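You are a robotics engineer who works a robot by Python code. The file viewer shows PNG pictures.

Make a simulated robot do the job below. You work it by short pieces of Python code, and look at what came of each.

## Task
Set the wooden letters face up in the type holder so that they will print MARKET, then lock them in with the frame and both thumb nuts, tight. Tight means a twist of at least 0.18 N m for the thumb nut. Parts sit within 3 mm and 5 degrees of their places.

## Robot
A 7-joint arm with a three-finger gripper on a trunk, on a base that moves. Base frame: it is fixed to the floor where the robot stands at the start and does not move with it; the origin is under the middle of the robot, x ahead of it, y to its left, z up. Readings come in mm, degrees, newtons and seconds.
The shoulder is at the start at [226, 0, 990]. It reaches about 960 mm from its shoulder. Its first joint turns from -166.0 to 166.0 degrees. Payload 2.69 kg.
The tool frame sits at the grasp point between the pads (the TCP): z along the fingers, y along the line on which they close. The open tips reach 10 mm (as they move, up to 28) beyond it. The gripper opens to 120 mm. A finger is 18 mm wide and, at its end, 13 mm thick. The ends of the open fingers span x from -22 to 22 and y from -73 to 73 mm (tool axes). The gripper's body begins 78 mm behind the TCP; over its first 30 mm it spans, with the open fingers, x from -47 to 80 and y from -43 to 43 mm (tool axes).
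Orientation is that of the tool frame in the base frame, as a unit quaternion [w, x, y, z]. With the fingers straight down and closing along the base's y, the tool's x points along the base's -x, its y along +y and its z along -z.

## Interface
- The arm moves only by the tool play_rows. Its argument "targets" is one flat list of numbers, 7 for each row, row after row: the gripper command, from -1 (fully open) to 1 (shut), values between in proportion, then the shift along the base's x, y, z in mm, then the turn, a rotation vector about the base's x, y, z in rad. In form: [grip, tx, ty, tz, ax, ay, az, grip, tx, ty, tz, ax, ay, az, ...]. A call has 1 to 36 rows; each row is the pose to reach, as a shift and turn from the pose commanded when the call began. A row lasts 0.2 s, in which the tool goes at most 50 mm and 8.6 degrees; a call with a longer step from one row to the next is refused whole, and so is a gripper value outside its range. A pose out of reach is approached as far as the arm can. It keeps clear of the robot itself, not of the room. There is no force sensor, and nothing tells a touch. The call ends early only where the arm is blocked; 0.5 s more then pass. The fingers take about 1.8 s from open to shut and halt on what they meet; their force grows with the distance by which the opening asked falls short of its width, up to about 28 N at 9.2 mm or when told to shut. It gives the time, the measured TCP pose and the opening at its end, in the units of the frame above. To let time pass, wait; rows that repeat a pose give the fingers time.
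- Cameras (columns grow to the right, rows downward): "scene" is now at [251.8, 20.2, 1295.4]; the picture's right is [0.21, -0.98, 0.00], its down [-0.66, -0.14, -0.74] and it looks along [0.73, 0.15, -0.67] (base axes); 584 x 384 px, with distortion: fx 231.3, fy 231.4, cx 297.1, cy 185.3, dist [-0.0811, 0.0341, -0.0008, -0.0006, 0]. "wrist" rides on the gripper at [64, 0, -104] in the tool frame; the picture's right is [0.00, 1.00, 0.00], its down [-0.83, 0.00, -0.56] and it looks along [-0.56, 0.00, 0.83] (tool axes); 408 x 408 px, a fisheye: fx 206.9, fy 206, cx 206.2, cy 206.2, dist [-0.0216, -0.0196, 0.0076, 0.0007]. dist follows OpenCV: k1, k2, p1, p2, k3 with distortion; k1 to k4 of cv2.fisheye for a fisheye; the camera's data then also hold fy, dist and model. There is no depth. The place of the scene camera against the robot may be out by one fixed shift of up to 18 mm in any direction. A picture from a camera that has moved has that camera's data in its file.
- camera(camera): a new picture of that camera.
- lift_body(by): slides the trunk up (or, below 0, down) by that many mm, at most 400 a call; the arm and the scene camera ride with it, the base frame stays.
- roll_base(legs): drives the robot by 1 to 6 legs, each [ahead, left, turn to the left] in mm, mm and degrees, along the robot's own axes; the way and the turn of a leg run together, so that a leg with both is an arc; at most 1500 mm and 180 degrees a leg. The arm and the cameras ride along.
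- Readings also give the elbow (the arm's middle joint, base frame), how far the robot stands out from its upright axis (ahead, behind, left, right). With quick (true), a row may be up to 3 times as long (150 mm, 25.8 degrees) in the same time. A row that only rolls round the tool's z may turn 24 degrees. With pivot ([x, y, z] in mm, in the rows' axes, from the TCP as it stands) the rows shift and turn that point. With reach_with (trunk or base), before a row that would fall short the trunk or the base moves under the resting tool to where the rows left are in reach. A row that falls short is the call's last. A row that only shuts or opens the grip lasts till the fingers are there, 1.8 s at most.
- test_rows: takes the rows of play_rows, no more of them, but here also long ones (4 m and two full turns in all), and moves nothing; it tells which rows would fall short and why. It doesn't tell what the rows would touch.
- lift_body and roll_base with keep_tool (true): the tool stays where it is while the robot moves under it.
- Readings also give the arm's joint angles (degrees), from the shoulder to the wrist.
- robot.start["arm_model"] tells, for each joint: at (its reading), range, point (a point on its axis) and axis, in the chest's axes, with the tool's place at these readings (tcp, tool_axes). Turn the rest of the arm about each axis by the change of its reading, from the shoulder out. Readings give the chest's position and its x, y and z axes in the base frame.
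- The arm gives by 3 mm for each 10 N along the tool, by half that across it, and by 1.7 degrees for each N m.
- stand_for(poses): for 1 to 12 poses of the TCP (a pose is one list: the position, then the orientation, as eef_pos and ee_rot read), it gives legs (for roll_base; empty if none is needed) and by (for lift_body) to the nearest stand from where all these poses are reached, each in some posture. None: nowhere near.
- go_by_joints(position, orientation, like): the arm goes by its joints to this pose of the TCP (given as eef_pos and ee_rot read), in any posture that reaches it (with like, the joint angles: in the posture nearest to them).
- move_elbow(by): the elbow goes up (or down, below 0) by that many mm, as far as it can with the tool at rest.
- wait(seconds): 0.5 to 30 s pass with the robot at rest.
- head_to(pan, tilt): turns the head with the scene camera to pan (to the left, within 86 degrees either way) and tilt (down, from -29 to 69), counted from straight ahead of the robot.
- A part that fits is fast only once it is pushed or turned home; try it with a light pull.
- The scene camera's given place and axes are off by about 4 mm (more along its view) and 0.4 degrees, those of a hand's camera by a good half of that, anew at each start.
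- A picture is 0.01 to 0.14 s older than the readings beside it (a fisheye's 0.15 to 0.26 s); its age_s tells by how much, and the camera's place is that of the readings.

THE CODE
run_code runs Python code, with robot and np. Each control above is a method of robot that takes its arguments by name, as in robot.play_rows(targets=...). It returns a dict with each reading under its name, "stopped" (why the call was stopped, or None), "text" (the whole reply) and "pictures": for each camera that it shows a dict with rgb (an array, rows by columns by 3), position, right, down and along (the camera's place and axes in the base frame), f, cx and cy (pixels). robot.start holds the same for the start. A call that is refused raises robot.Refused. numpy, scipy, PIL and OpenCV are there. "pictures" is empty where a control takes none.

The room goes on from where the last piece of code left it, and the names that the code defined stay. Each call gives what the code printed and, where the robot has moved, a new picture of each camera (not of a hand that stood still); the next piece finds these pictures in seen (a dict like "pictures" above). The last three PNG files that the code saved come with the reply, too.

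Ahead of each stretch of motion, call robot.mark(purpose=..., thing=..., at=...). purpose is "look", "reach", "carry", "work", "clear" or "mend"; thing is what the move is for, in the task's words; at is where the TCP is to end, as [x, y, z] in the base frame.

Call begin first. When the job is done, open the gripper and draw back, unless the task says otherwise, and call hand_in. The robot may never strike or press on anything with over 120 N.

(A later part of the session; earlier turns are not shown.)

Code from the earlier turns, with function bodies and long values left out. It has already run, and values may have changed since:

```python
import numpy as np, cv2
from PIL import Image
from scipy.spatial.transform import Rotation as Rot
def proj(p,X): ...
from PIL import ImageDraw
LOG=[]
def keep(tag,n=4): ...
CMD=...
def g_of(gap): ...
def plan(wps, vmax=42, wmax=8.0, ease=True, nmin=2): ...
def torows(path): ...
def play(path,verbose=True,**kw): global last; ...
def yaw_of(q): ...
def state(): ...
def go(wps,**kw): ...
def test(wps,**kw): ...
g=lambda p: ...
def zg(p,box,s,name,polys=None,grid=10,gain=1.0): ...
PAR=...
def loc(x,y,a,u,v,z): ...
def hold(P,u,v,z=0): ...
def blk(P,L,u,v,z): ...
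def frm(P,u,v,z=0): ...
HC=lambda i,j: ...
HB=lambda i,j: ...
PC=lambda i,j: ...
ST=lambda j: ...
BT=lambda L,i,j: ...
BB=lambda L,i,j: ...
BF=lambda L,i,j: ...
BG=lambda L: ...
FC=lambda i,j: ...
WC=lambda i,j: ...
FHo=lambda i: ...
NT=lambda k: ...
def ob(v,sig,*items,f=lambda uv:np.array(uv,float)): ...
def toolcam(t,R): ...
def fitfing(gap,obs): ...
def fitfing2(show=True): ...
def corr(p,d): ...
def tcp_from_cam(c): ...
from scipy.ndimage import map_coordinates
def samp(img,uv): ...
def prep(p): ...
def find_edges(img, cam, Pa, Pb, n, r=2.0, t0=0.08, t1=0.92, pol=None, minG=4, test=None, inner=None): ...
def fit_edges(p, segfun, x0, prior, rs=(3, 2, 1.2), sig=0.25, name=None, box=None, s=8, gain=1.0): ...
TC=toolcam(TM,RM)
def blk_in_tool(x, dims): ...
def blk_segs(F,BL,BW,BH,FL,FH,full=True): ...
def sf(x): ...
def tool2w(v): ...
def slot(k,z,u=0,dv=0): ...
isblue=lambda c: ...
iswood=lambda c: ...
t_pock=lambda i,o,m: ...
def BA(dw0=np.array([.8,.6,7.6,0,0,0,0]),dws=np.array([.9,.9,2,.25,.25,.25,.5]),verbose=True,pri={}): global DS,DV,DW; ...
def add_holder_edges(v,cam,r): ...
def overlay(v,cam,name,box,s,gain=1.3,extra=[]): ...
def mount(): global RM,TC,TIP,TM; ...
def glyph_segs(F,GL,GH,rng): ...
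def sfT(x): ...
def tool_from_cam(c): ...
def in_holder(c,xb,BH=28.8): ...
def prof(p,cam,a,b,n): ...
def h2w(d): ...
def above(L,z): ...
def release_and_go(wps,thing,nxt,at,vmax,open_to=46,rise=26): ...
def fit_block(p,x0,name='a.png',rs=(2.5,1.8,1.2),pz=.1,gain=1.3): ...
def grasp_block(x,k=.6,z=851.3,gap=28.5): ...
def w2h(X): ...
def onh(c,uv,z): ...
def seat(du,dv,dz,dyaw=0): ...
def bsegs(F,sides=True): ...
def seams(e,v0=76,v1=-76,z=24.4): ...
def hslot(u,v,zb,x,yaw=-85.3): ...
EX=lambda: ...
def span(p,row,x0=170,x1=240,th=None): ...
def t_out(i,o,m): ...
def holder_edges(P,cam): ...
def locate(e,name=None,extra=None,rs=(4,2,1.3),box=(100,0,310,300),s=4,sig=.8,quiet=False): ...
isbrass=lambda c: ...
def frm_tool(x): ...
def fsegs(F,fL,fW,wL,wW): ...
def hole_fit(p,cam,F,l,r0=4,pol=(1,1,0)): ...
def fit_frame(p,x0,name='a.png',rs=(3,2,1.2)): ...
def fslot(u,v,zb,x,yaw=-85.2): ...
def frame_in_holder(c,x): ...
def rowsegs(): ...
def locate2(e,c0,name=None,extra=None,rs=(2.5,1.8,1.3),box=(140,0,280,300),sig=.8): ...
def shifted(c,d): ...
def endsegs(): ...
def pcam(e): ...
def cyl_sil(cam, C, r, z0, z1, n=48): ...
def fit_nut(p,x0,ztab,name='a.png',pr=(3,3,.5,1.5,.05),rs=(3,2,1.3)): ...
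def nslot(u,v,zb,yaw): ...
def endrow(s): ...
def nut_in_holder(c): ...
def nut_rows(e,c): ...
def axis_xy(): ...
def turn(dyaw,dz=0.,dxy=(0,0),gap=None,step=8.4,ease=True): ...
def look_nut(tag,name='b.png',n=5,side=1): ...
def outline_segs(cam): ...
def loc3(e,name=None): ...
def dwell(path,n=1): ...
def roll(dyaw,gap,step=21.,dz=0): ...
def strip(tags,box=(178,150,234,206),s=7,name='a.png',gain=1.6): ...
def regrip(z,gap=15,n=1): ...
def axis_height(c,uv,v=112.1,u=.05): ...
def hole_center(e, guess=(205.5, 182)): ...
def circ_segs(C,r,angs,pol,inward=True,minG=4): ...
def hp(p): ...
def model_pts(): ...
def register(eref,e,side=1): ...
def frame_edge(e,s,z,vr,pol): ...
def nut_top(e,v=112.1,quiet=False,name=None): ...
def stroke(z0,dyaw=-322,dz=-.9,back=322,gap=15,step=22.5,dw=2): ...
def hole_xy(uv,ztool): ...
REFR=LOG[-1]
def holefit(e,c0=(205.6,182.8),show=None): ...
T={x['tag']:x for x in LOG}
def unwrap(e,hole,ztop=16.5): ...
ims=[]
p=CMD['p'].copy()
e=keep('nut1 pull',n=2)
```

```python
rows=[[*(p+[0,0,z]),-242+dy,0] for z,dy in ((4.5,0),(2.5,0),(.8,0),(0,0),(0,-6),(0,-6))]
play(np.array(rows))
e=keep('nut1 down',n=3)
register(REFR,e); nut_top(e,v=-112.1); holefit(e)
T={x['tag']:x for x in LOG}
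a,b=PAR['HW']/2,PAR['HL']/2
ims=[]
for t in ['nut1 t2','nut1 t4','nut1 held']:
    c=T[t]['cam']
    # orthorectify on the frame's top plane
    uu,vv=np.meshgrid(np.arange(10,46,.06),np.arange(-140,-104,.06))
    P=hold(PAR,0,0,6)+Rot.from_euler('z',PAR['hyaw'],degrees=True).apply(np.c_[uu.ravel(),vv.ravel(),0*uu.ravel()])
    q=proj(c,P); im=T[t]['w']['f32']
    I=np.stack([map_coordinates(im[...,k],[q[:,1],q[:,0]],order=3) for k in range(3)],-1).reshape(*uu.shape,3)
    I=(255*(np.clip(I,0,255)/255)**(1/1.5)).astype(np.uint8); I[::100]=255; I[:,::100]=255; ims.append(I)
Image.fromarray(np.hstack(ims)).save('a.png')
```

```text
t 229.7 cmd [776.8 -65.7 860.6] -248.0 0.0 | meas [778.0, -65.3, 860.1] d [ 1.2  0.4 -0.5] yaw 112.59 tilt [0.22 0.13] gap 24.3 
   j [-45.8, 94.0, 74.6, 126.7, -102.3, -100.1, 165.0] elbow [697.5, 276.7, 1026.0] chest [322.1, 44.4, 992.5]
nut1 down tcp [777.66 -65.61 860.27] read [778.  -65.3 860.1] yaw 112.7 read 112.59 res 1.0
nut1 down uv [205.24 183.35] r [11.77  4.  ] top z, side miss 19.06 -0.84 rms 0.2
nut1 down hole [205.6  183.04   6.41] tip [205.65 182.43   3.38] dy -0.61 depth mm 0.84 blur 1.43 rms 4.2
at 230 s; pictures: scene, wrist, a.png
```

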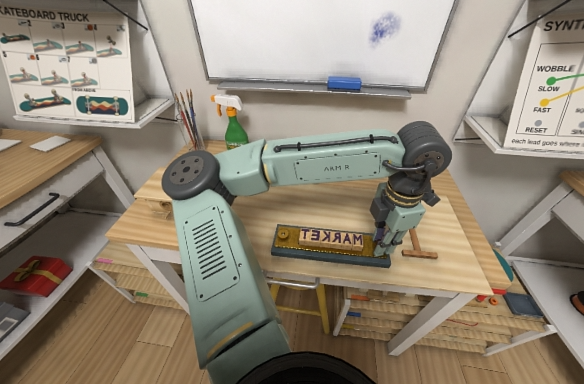

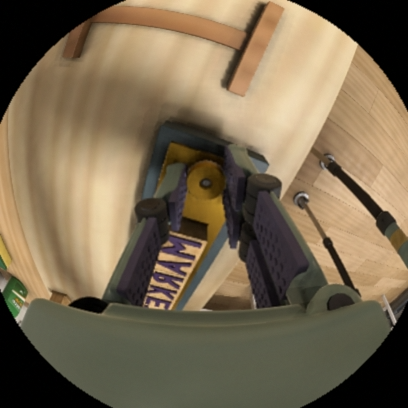

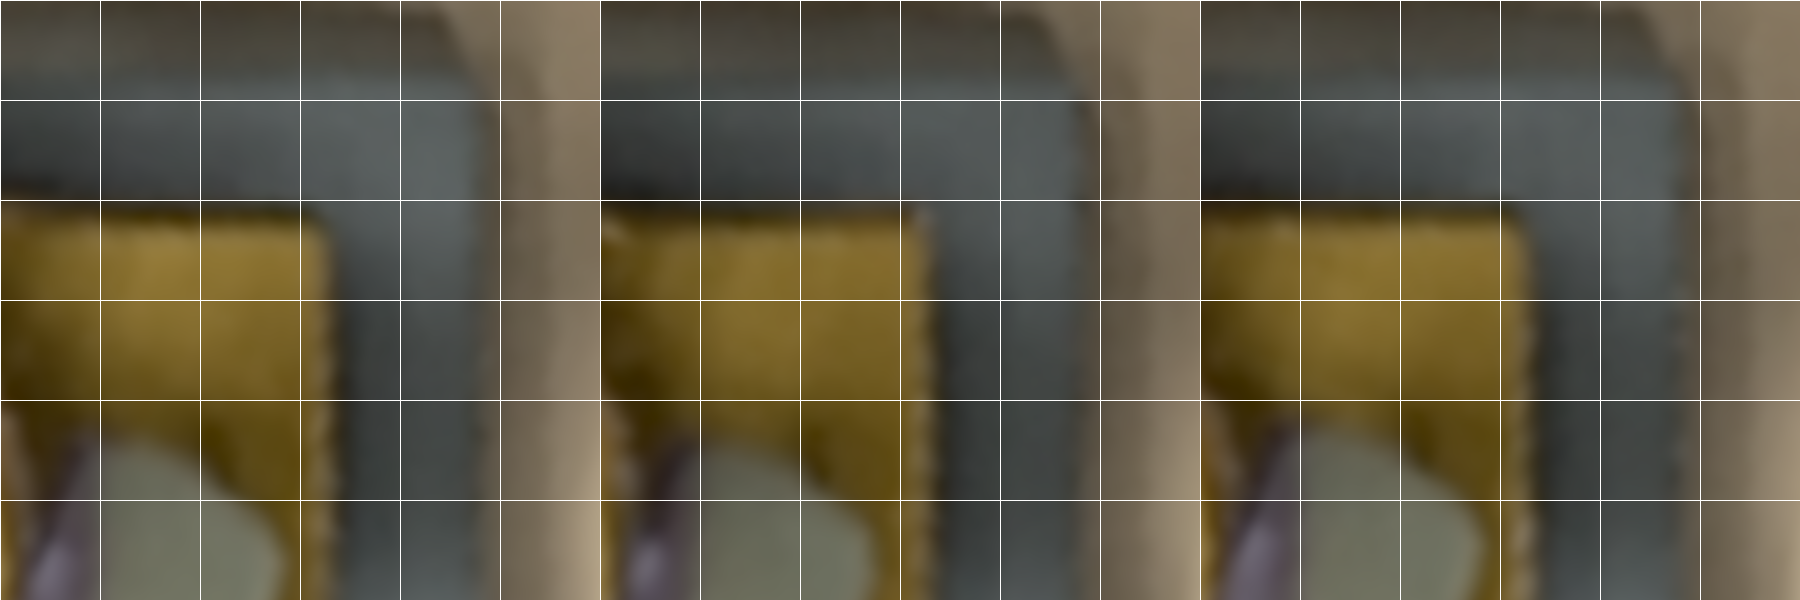

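```python
e1=keep('nut1 down2',n=3)
robot.mark(purpose='clear',thing='thumb nut',at=[720.,-66.,960.])
play(np.array([[*CMD['p'],CMD['yaw'],33]]*2))
e2=keep('nut1 free',n=3)
R2=T['nut1 down'] if 'nut1 down' in T else LOG[-3]
R2['cam']=pcam(R2)
for e in (R2,e1,e2):
    ee=dict(e); register(R2,ee); e['cam2']=ee['cam']; holefit(e)
strip(['nut1 down','nut1 down2','nut1 free'],box=(150,110,270,260),s=5)
```

```text
t 230.4 cmd [776.8 -65.7 860.6] -248.0 33.0 | meas [776.4, -68.5, 861.3] d [-0.4 -2.8  0.7] yaw 112.02 tilt [0.06 0.1 ] gap 33.2 
   j [-45.6, 94.0, 74.5, 126.7, -102.4, -100.1, 165.4] elbow [697.3, 275.7, 1028.0] chest [321.9, 44.2, 992.5]
nut1 down tcp [778.23 -65.9  860.42] read [778.  -65.3 860.1] yaw 112.58 read 112.59 res 0.0
nut1 down hole [205.6  183.04   6.41] tip [205.65 182.43   3.38] dy -0.61 depth mm 0.84 blur 1.43 rms 4.2
nut1 down2 tcp [778.22 -65.89 860.43] read [778.  -65.3 860.1] yaw 112.59 read 112.59 res 0.08
nut1 down2 hole [205.59 183.04   6.4 ] tip [205.65 182.44   3.38] dy -0.61 depth mm 0.83 blur 1.44 rms 4.3
nut1 free tcp [776.97 -68.81 861.7 ] read [776.4 -68.5 861.3] yaw 111.92 read 112.02 res 0.49
nut1 free hole [203.35 183.8    5.93] tip [203.24 183.19   3.29] dy -0.61 depth mm 0.83 blur 1.48 rms 4.1
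at 230 s; pictures: scene, wrist, a.png
```

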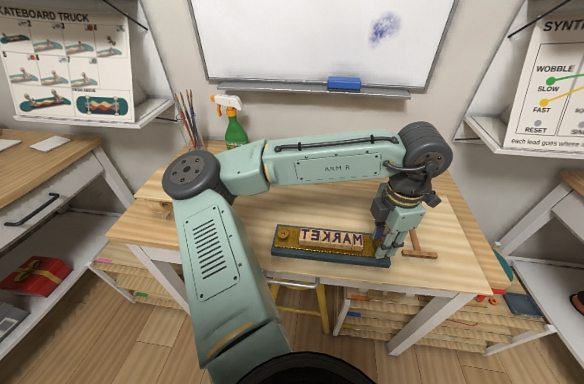

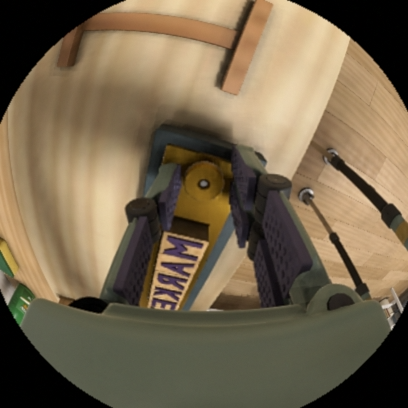

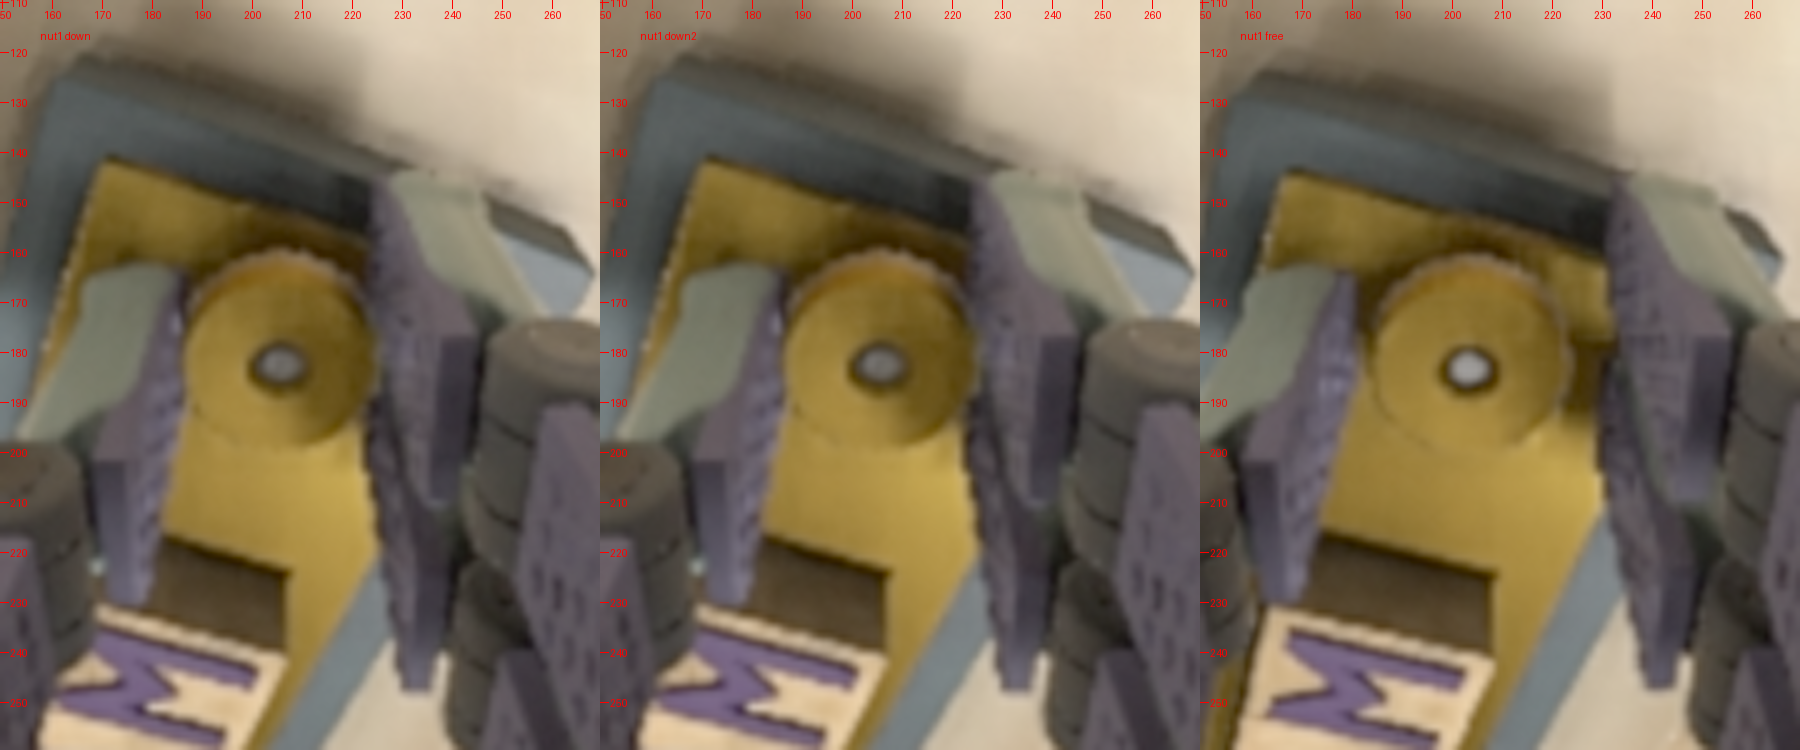

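```python
robot.mark(purpose='reach',thing='thumb nut',at=[758.4,157.2,861.5])
wps=[((776.8,-65.7,890),-240,33),((758.2,155,892),-188,35),((757.9,158.1,877),-180,35)]
path=dwell(plan(wps,vmax=[18,42,12]),1)
r=robot.test_rows(targets=torows(path)); print(len(path),r['text'])
if 'every row is in reach' in r['text']:
    play(path)
    e=keep('left again'); loc3(e,'b.png')
    zg(e['w'],(150,110,270,240),7,'a.png',gain=1.1)
```

```text
13 every row is in reach
t 233.4 cmd [757.9 158.1 877. ] -180.0 35.0 | meas [756.8, 155.4, 878.2] d [-1.1 -2.7  1.2] yaw -180.0 tilt [0. 0.] gap 34.4 
   j [-83.7, 97.8, 72.1, 128.8, -107.5, -98.8, 132.3] elbow [493.4, 394.5, 1049.0] chest [321.6, 44.2, 989.4]
left again [ -1.26 109.88  22.81] [-0.06  0.01] [756.88 155.02 878.  ] [756.8 155.4 878.2] [ 0.33 -0.05  0.82  0.01 -0.02  0.07] {'rms': 0.17, 'per': [(0, None), (8, -0.11), (73, 0.0), (4, -0.3)]}
at 233 s; pictures: scene, wrist, b.png, a.png
```

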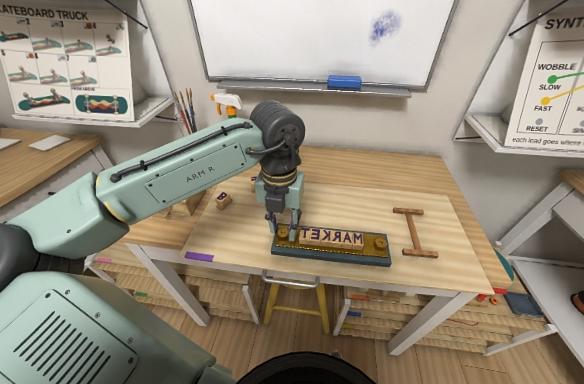

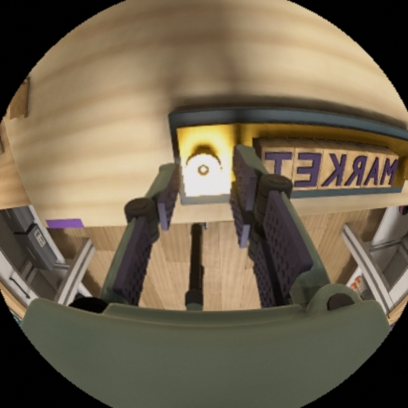

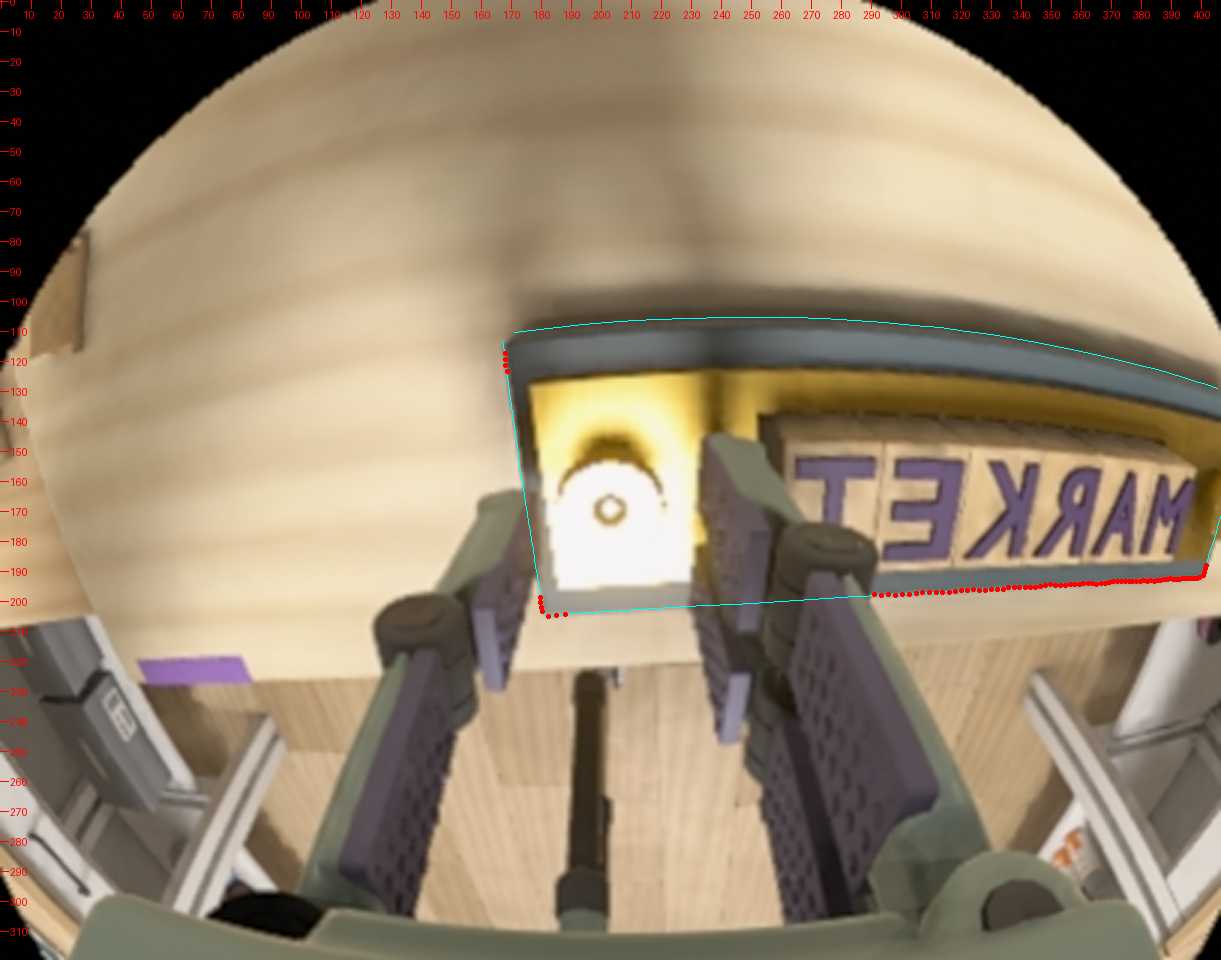

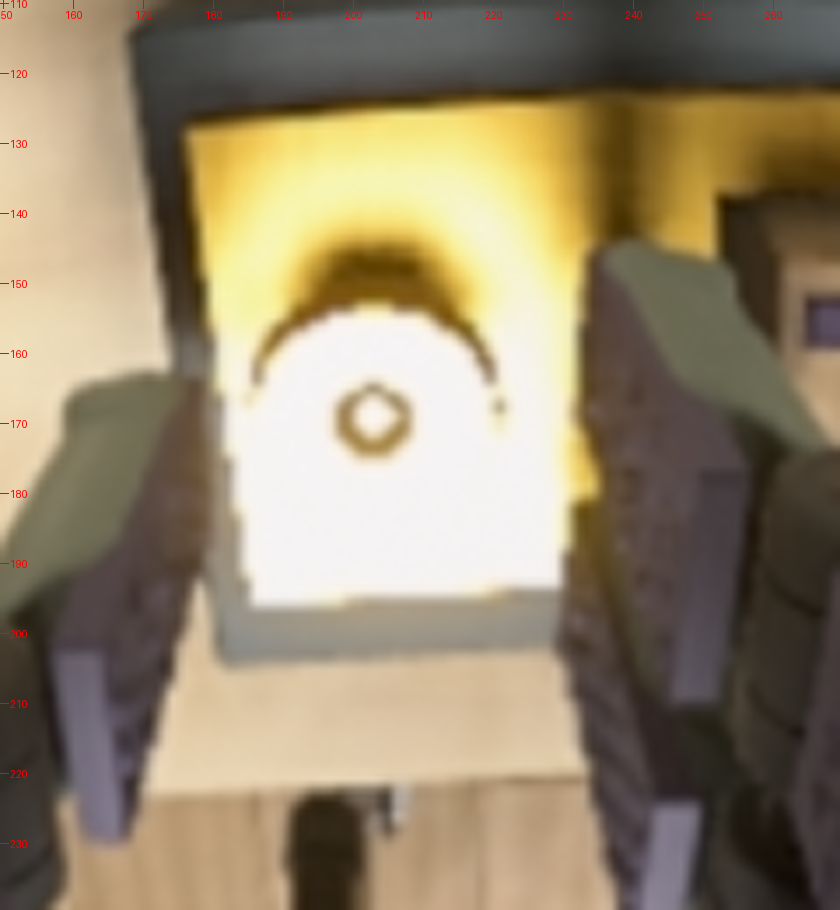

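```python
print(hole_xy((202.9,169.6),33.6))
p=np.array([758.4,158.5,860.8])
pa=plan([(p,-180,33)],vmax=9)
play(np.vstack([pa,[[*p,-180,0]]]))
e0=keep('left grip',n=2)
robot.mark(purpose='work',thing='thumb nut',at=[758.4,157.2,861.5])
play(np.array([[*p,-180+d,0] for d in (-10,-21,-27,-27)]))
e1=keep('left twist',n=3)
holefit(e0); holefit(e1)
```

```text
[ 1.41 -1.67]
t 235.3 cmd [758.4 158.5 860.8] -180.0 0.0 | meas [758.5, 157.6, 862.6] d [ 0.1 -0.9  1.8] yaw -179.89 tilt [-0.11  0.11] gap 25.1 
   j [-84.0, 96.9, 74.6, 129.5, -105.2, -97.5, 132.5] elbow [492.7, 395.9, 1043.9] chest [321.6, 44.8, 992.0]
t 236.4 cmd [758.4 158.5 860.8] -207.0 0.0 | meas [759.5, 156.6, 862.5] d [ 1.1 -1.9  1.7] yaw 153.51 tilt [0.19 0.31] gap 25.1 
   j [-82.9, 93.9, 72.9, 129.4, -103.8, -100.7, 158.2] elbow [499.6, 400.0, 1022.7] chest [322.3, 45.6, 987.9]
left grip hole [205.83 180.86   6.  ] tip [205.76 179.94   3.46] dy -0.93 depth mm 1.27 blur 1.37 rms 8.5
left twist hole [205.66 181.9    5.98] tip [205.77 181.12   3.65] dy -0.77 depth mm 1.06 blur 1.4 rms 10.4
at 236 s; pictures: scene, wrist
```

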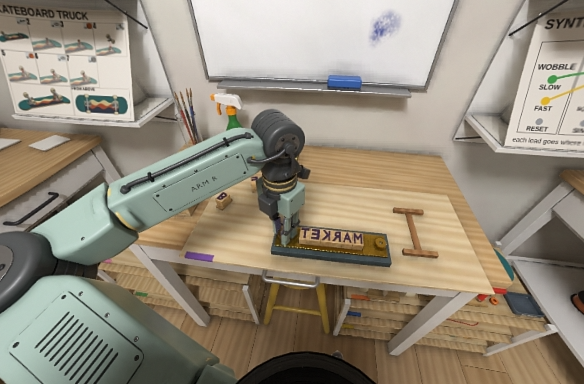

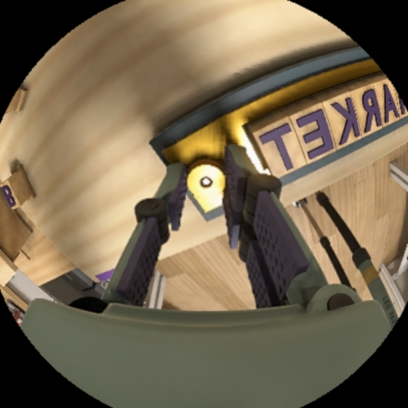

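```python
robot.mark(purpose='clear',thing='thumb nut',at=[700.,160.,985.])
play(np.array([[*CMD['p'],CMD['yaw'],33]]*2))
e2=keep('left free',n=3)
e1['cam']=pcam(e1)
for e in (e1,e2): register(e1,dict(e))
wps=[((758.4,158.5,892),-205,33),((735,150,945),-192,75),((715,140,985),-180,118)]
path=dwell(plan(wps,vmax=[18,36,36]),1)
r=robot.test_rows(targets=torows(path)); print(len(path),r['text'])
if 'every row is in reach' in r['text']:
    robot.mark(purpose='clear',thing='thumb nut',at=[715.,140.,985.])
    play(path)
    e=keep('final')
    zg(e['s'],(170,130,470,300),5,'a.png',grid=20)
    zg(e['w'],(100,40,400,240),5,'b.png',grid=20)
```

```text
t 237.1 cmd [758.4 158.5 860.8] -207.0 33.0 | meas [759.5, 158.0, 861.2] d [ 1.1 -0.5  0.4] yaw 153.04 tilt [0.16 0.2 ] gap 32.8 
   j [-82.9, 93.8, 73.0, 129.5, -103.7, -100.7, 158.8] elbow [497.9, 397.4, 1023.2] chest [322.4, 45.6, 987.8]
left twist tcp [759.65 157.01 863.24] read [759.5 156.6 862.5] yaw 153.51 read 153.51 res 0.0
left free tcp [759.48 156.99 861.96] read [759.5 158.  861.2] yaw 152.55 read 153.04 res 0.13
11 every row is in reach
t 239.5 cmd [715. 140. 985.] -180.0 118.0 | meas [714.9, 138.7, 984.7] d [-0.1 -1.3 -0.3] yaw -179.77 tilt [0.11 0.34] gap 117.9 
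   j [-88.0, 108.8, 57.3, 127.0, -125.1, -102.6, 131.4] elbow [462.8, 378.0, 1123.0] chest [323.1, 45.4, 989.1]
at 240 s; pictures: scene, wrist, a.png, b.png
```

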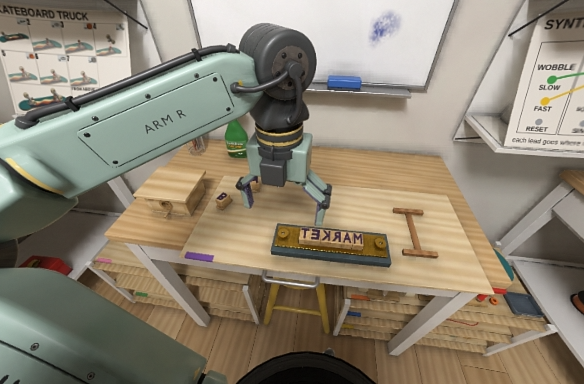

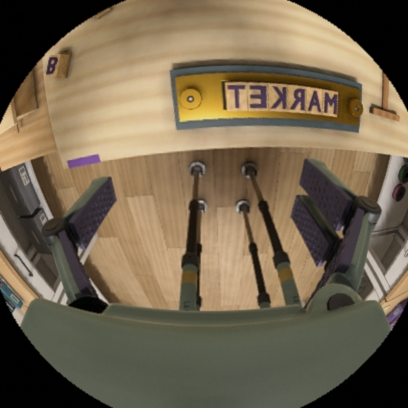

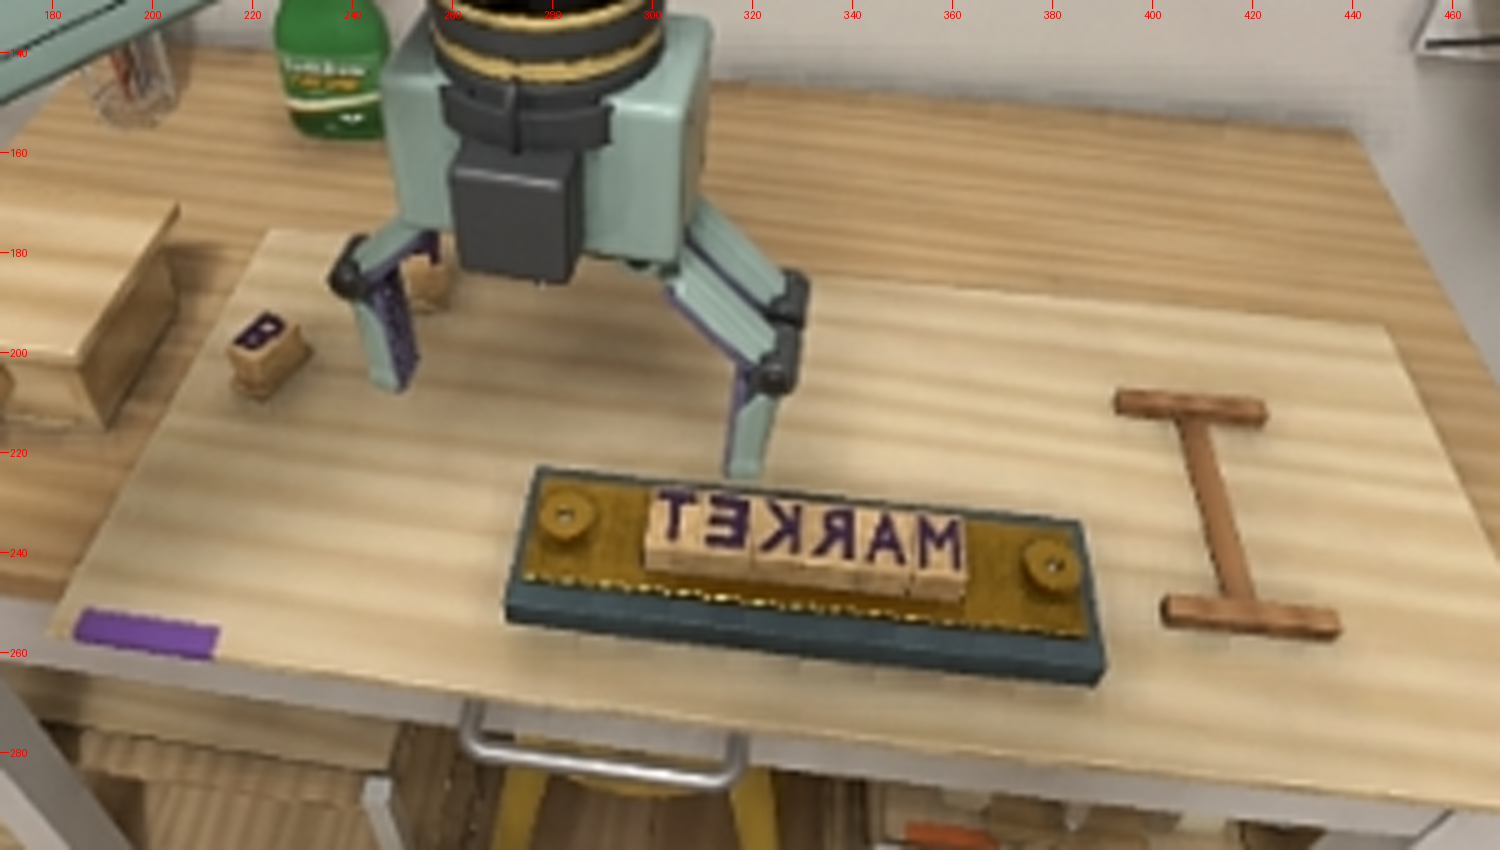

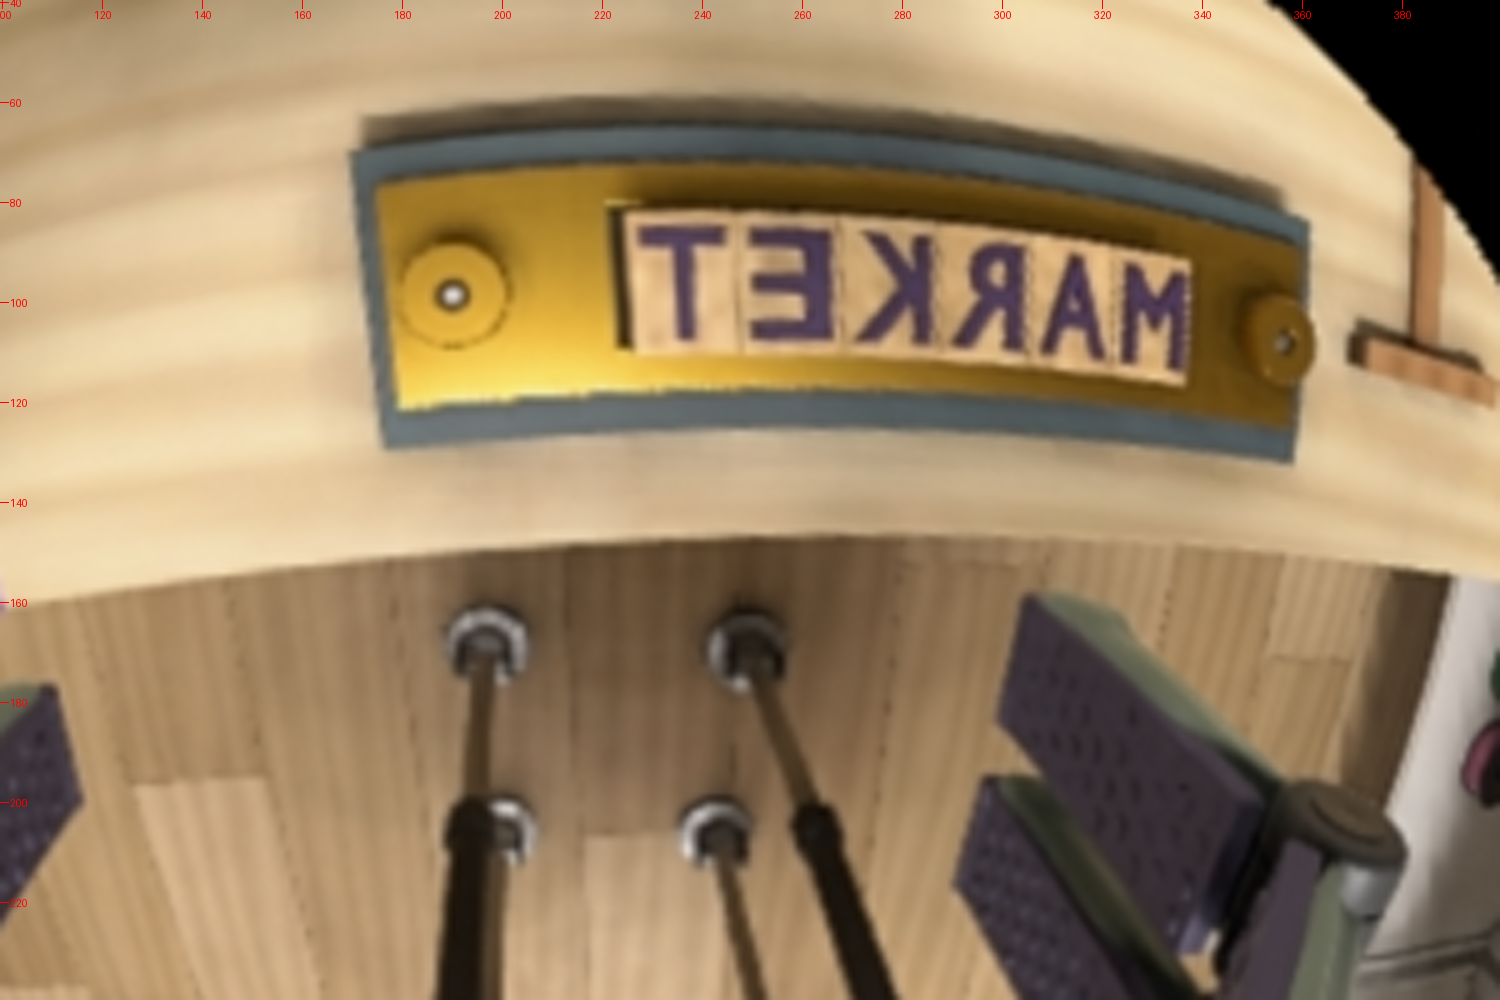

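```python
T={x['tag']:x for x in LOG}
w=T['final']['w']['rgb'][55:140,160:375][:,::-1]
Image.fromarray(cv2.resize(w,None,fx=5,fy=5,interpolation=cv2.INTER_CUBIC)).save('a.png')
A=[cv2.resize(T[t]['s']['rgb'][80:300,110:500],None,fx=2.4,fy=2.4,interpolation=cv2.INTER_CUBIC) for t in ('rolled','final')]
Image.fromarray(np.hstack(A)).save('b.png')
```

```text
at 240 s; pictures: a.png, b.png
```

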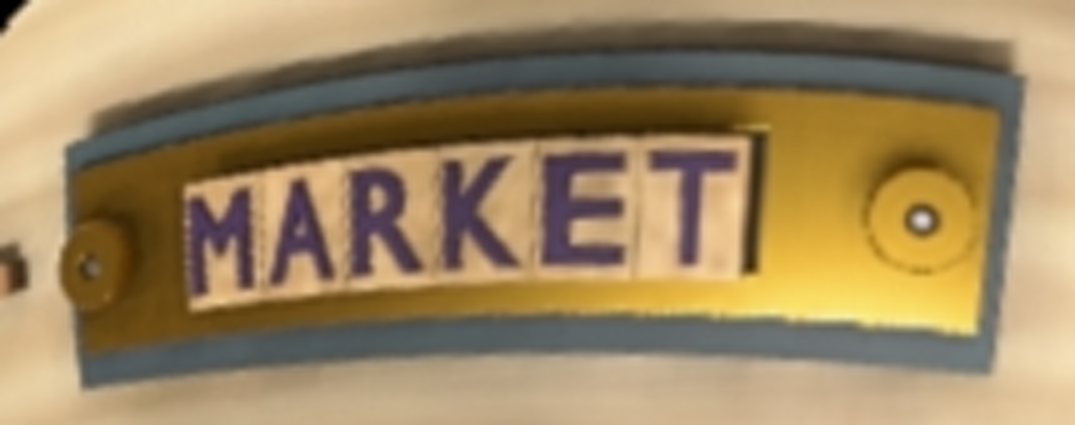

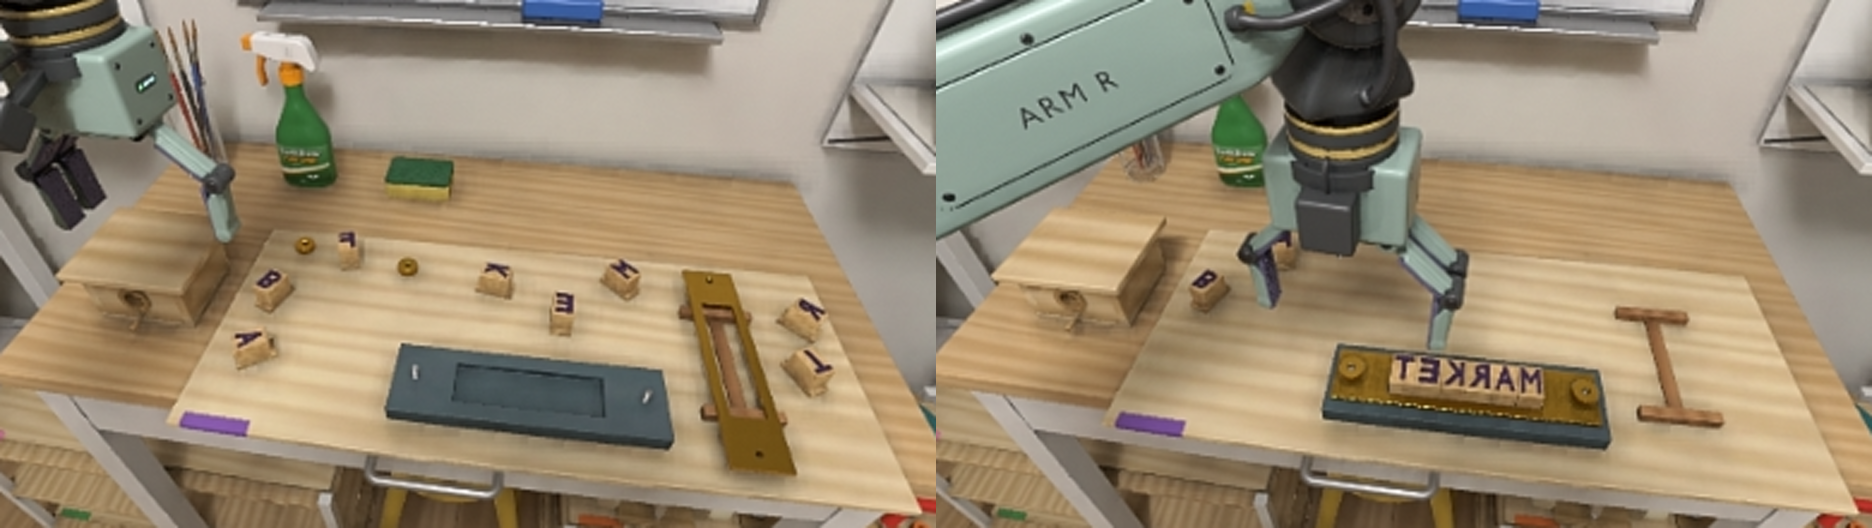

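Request:
hand_in()

```text
Handed in.
```

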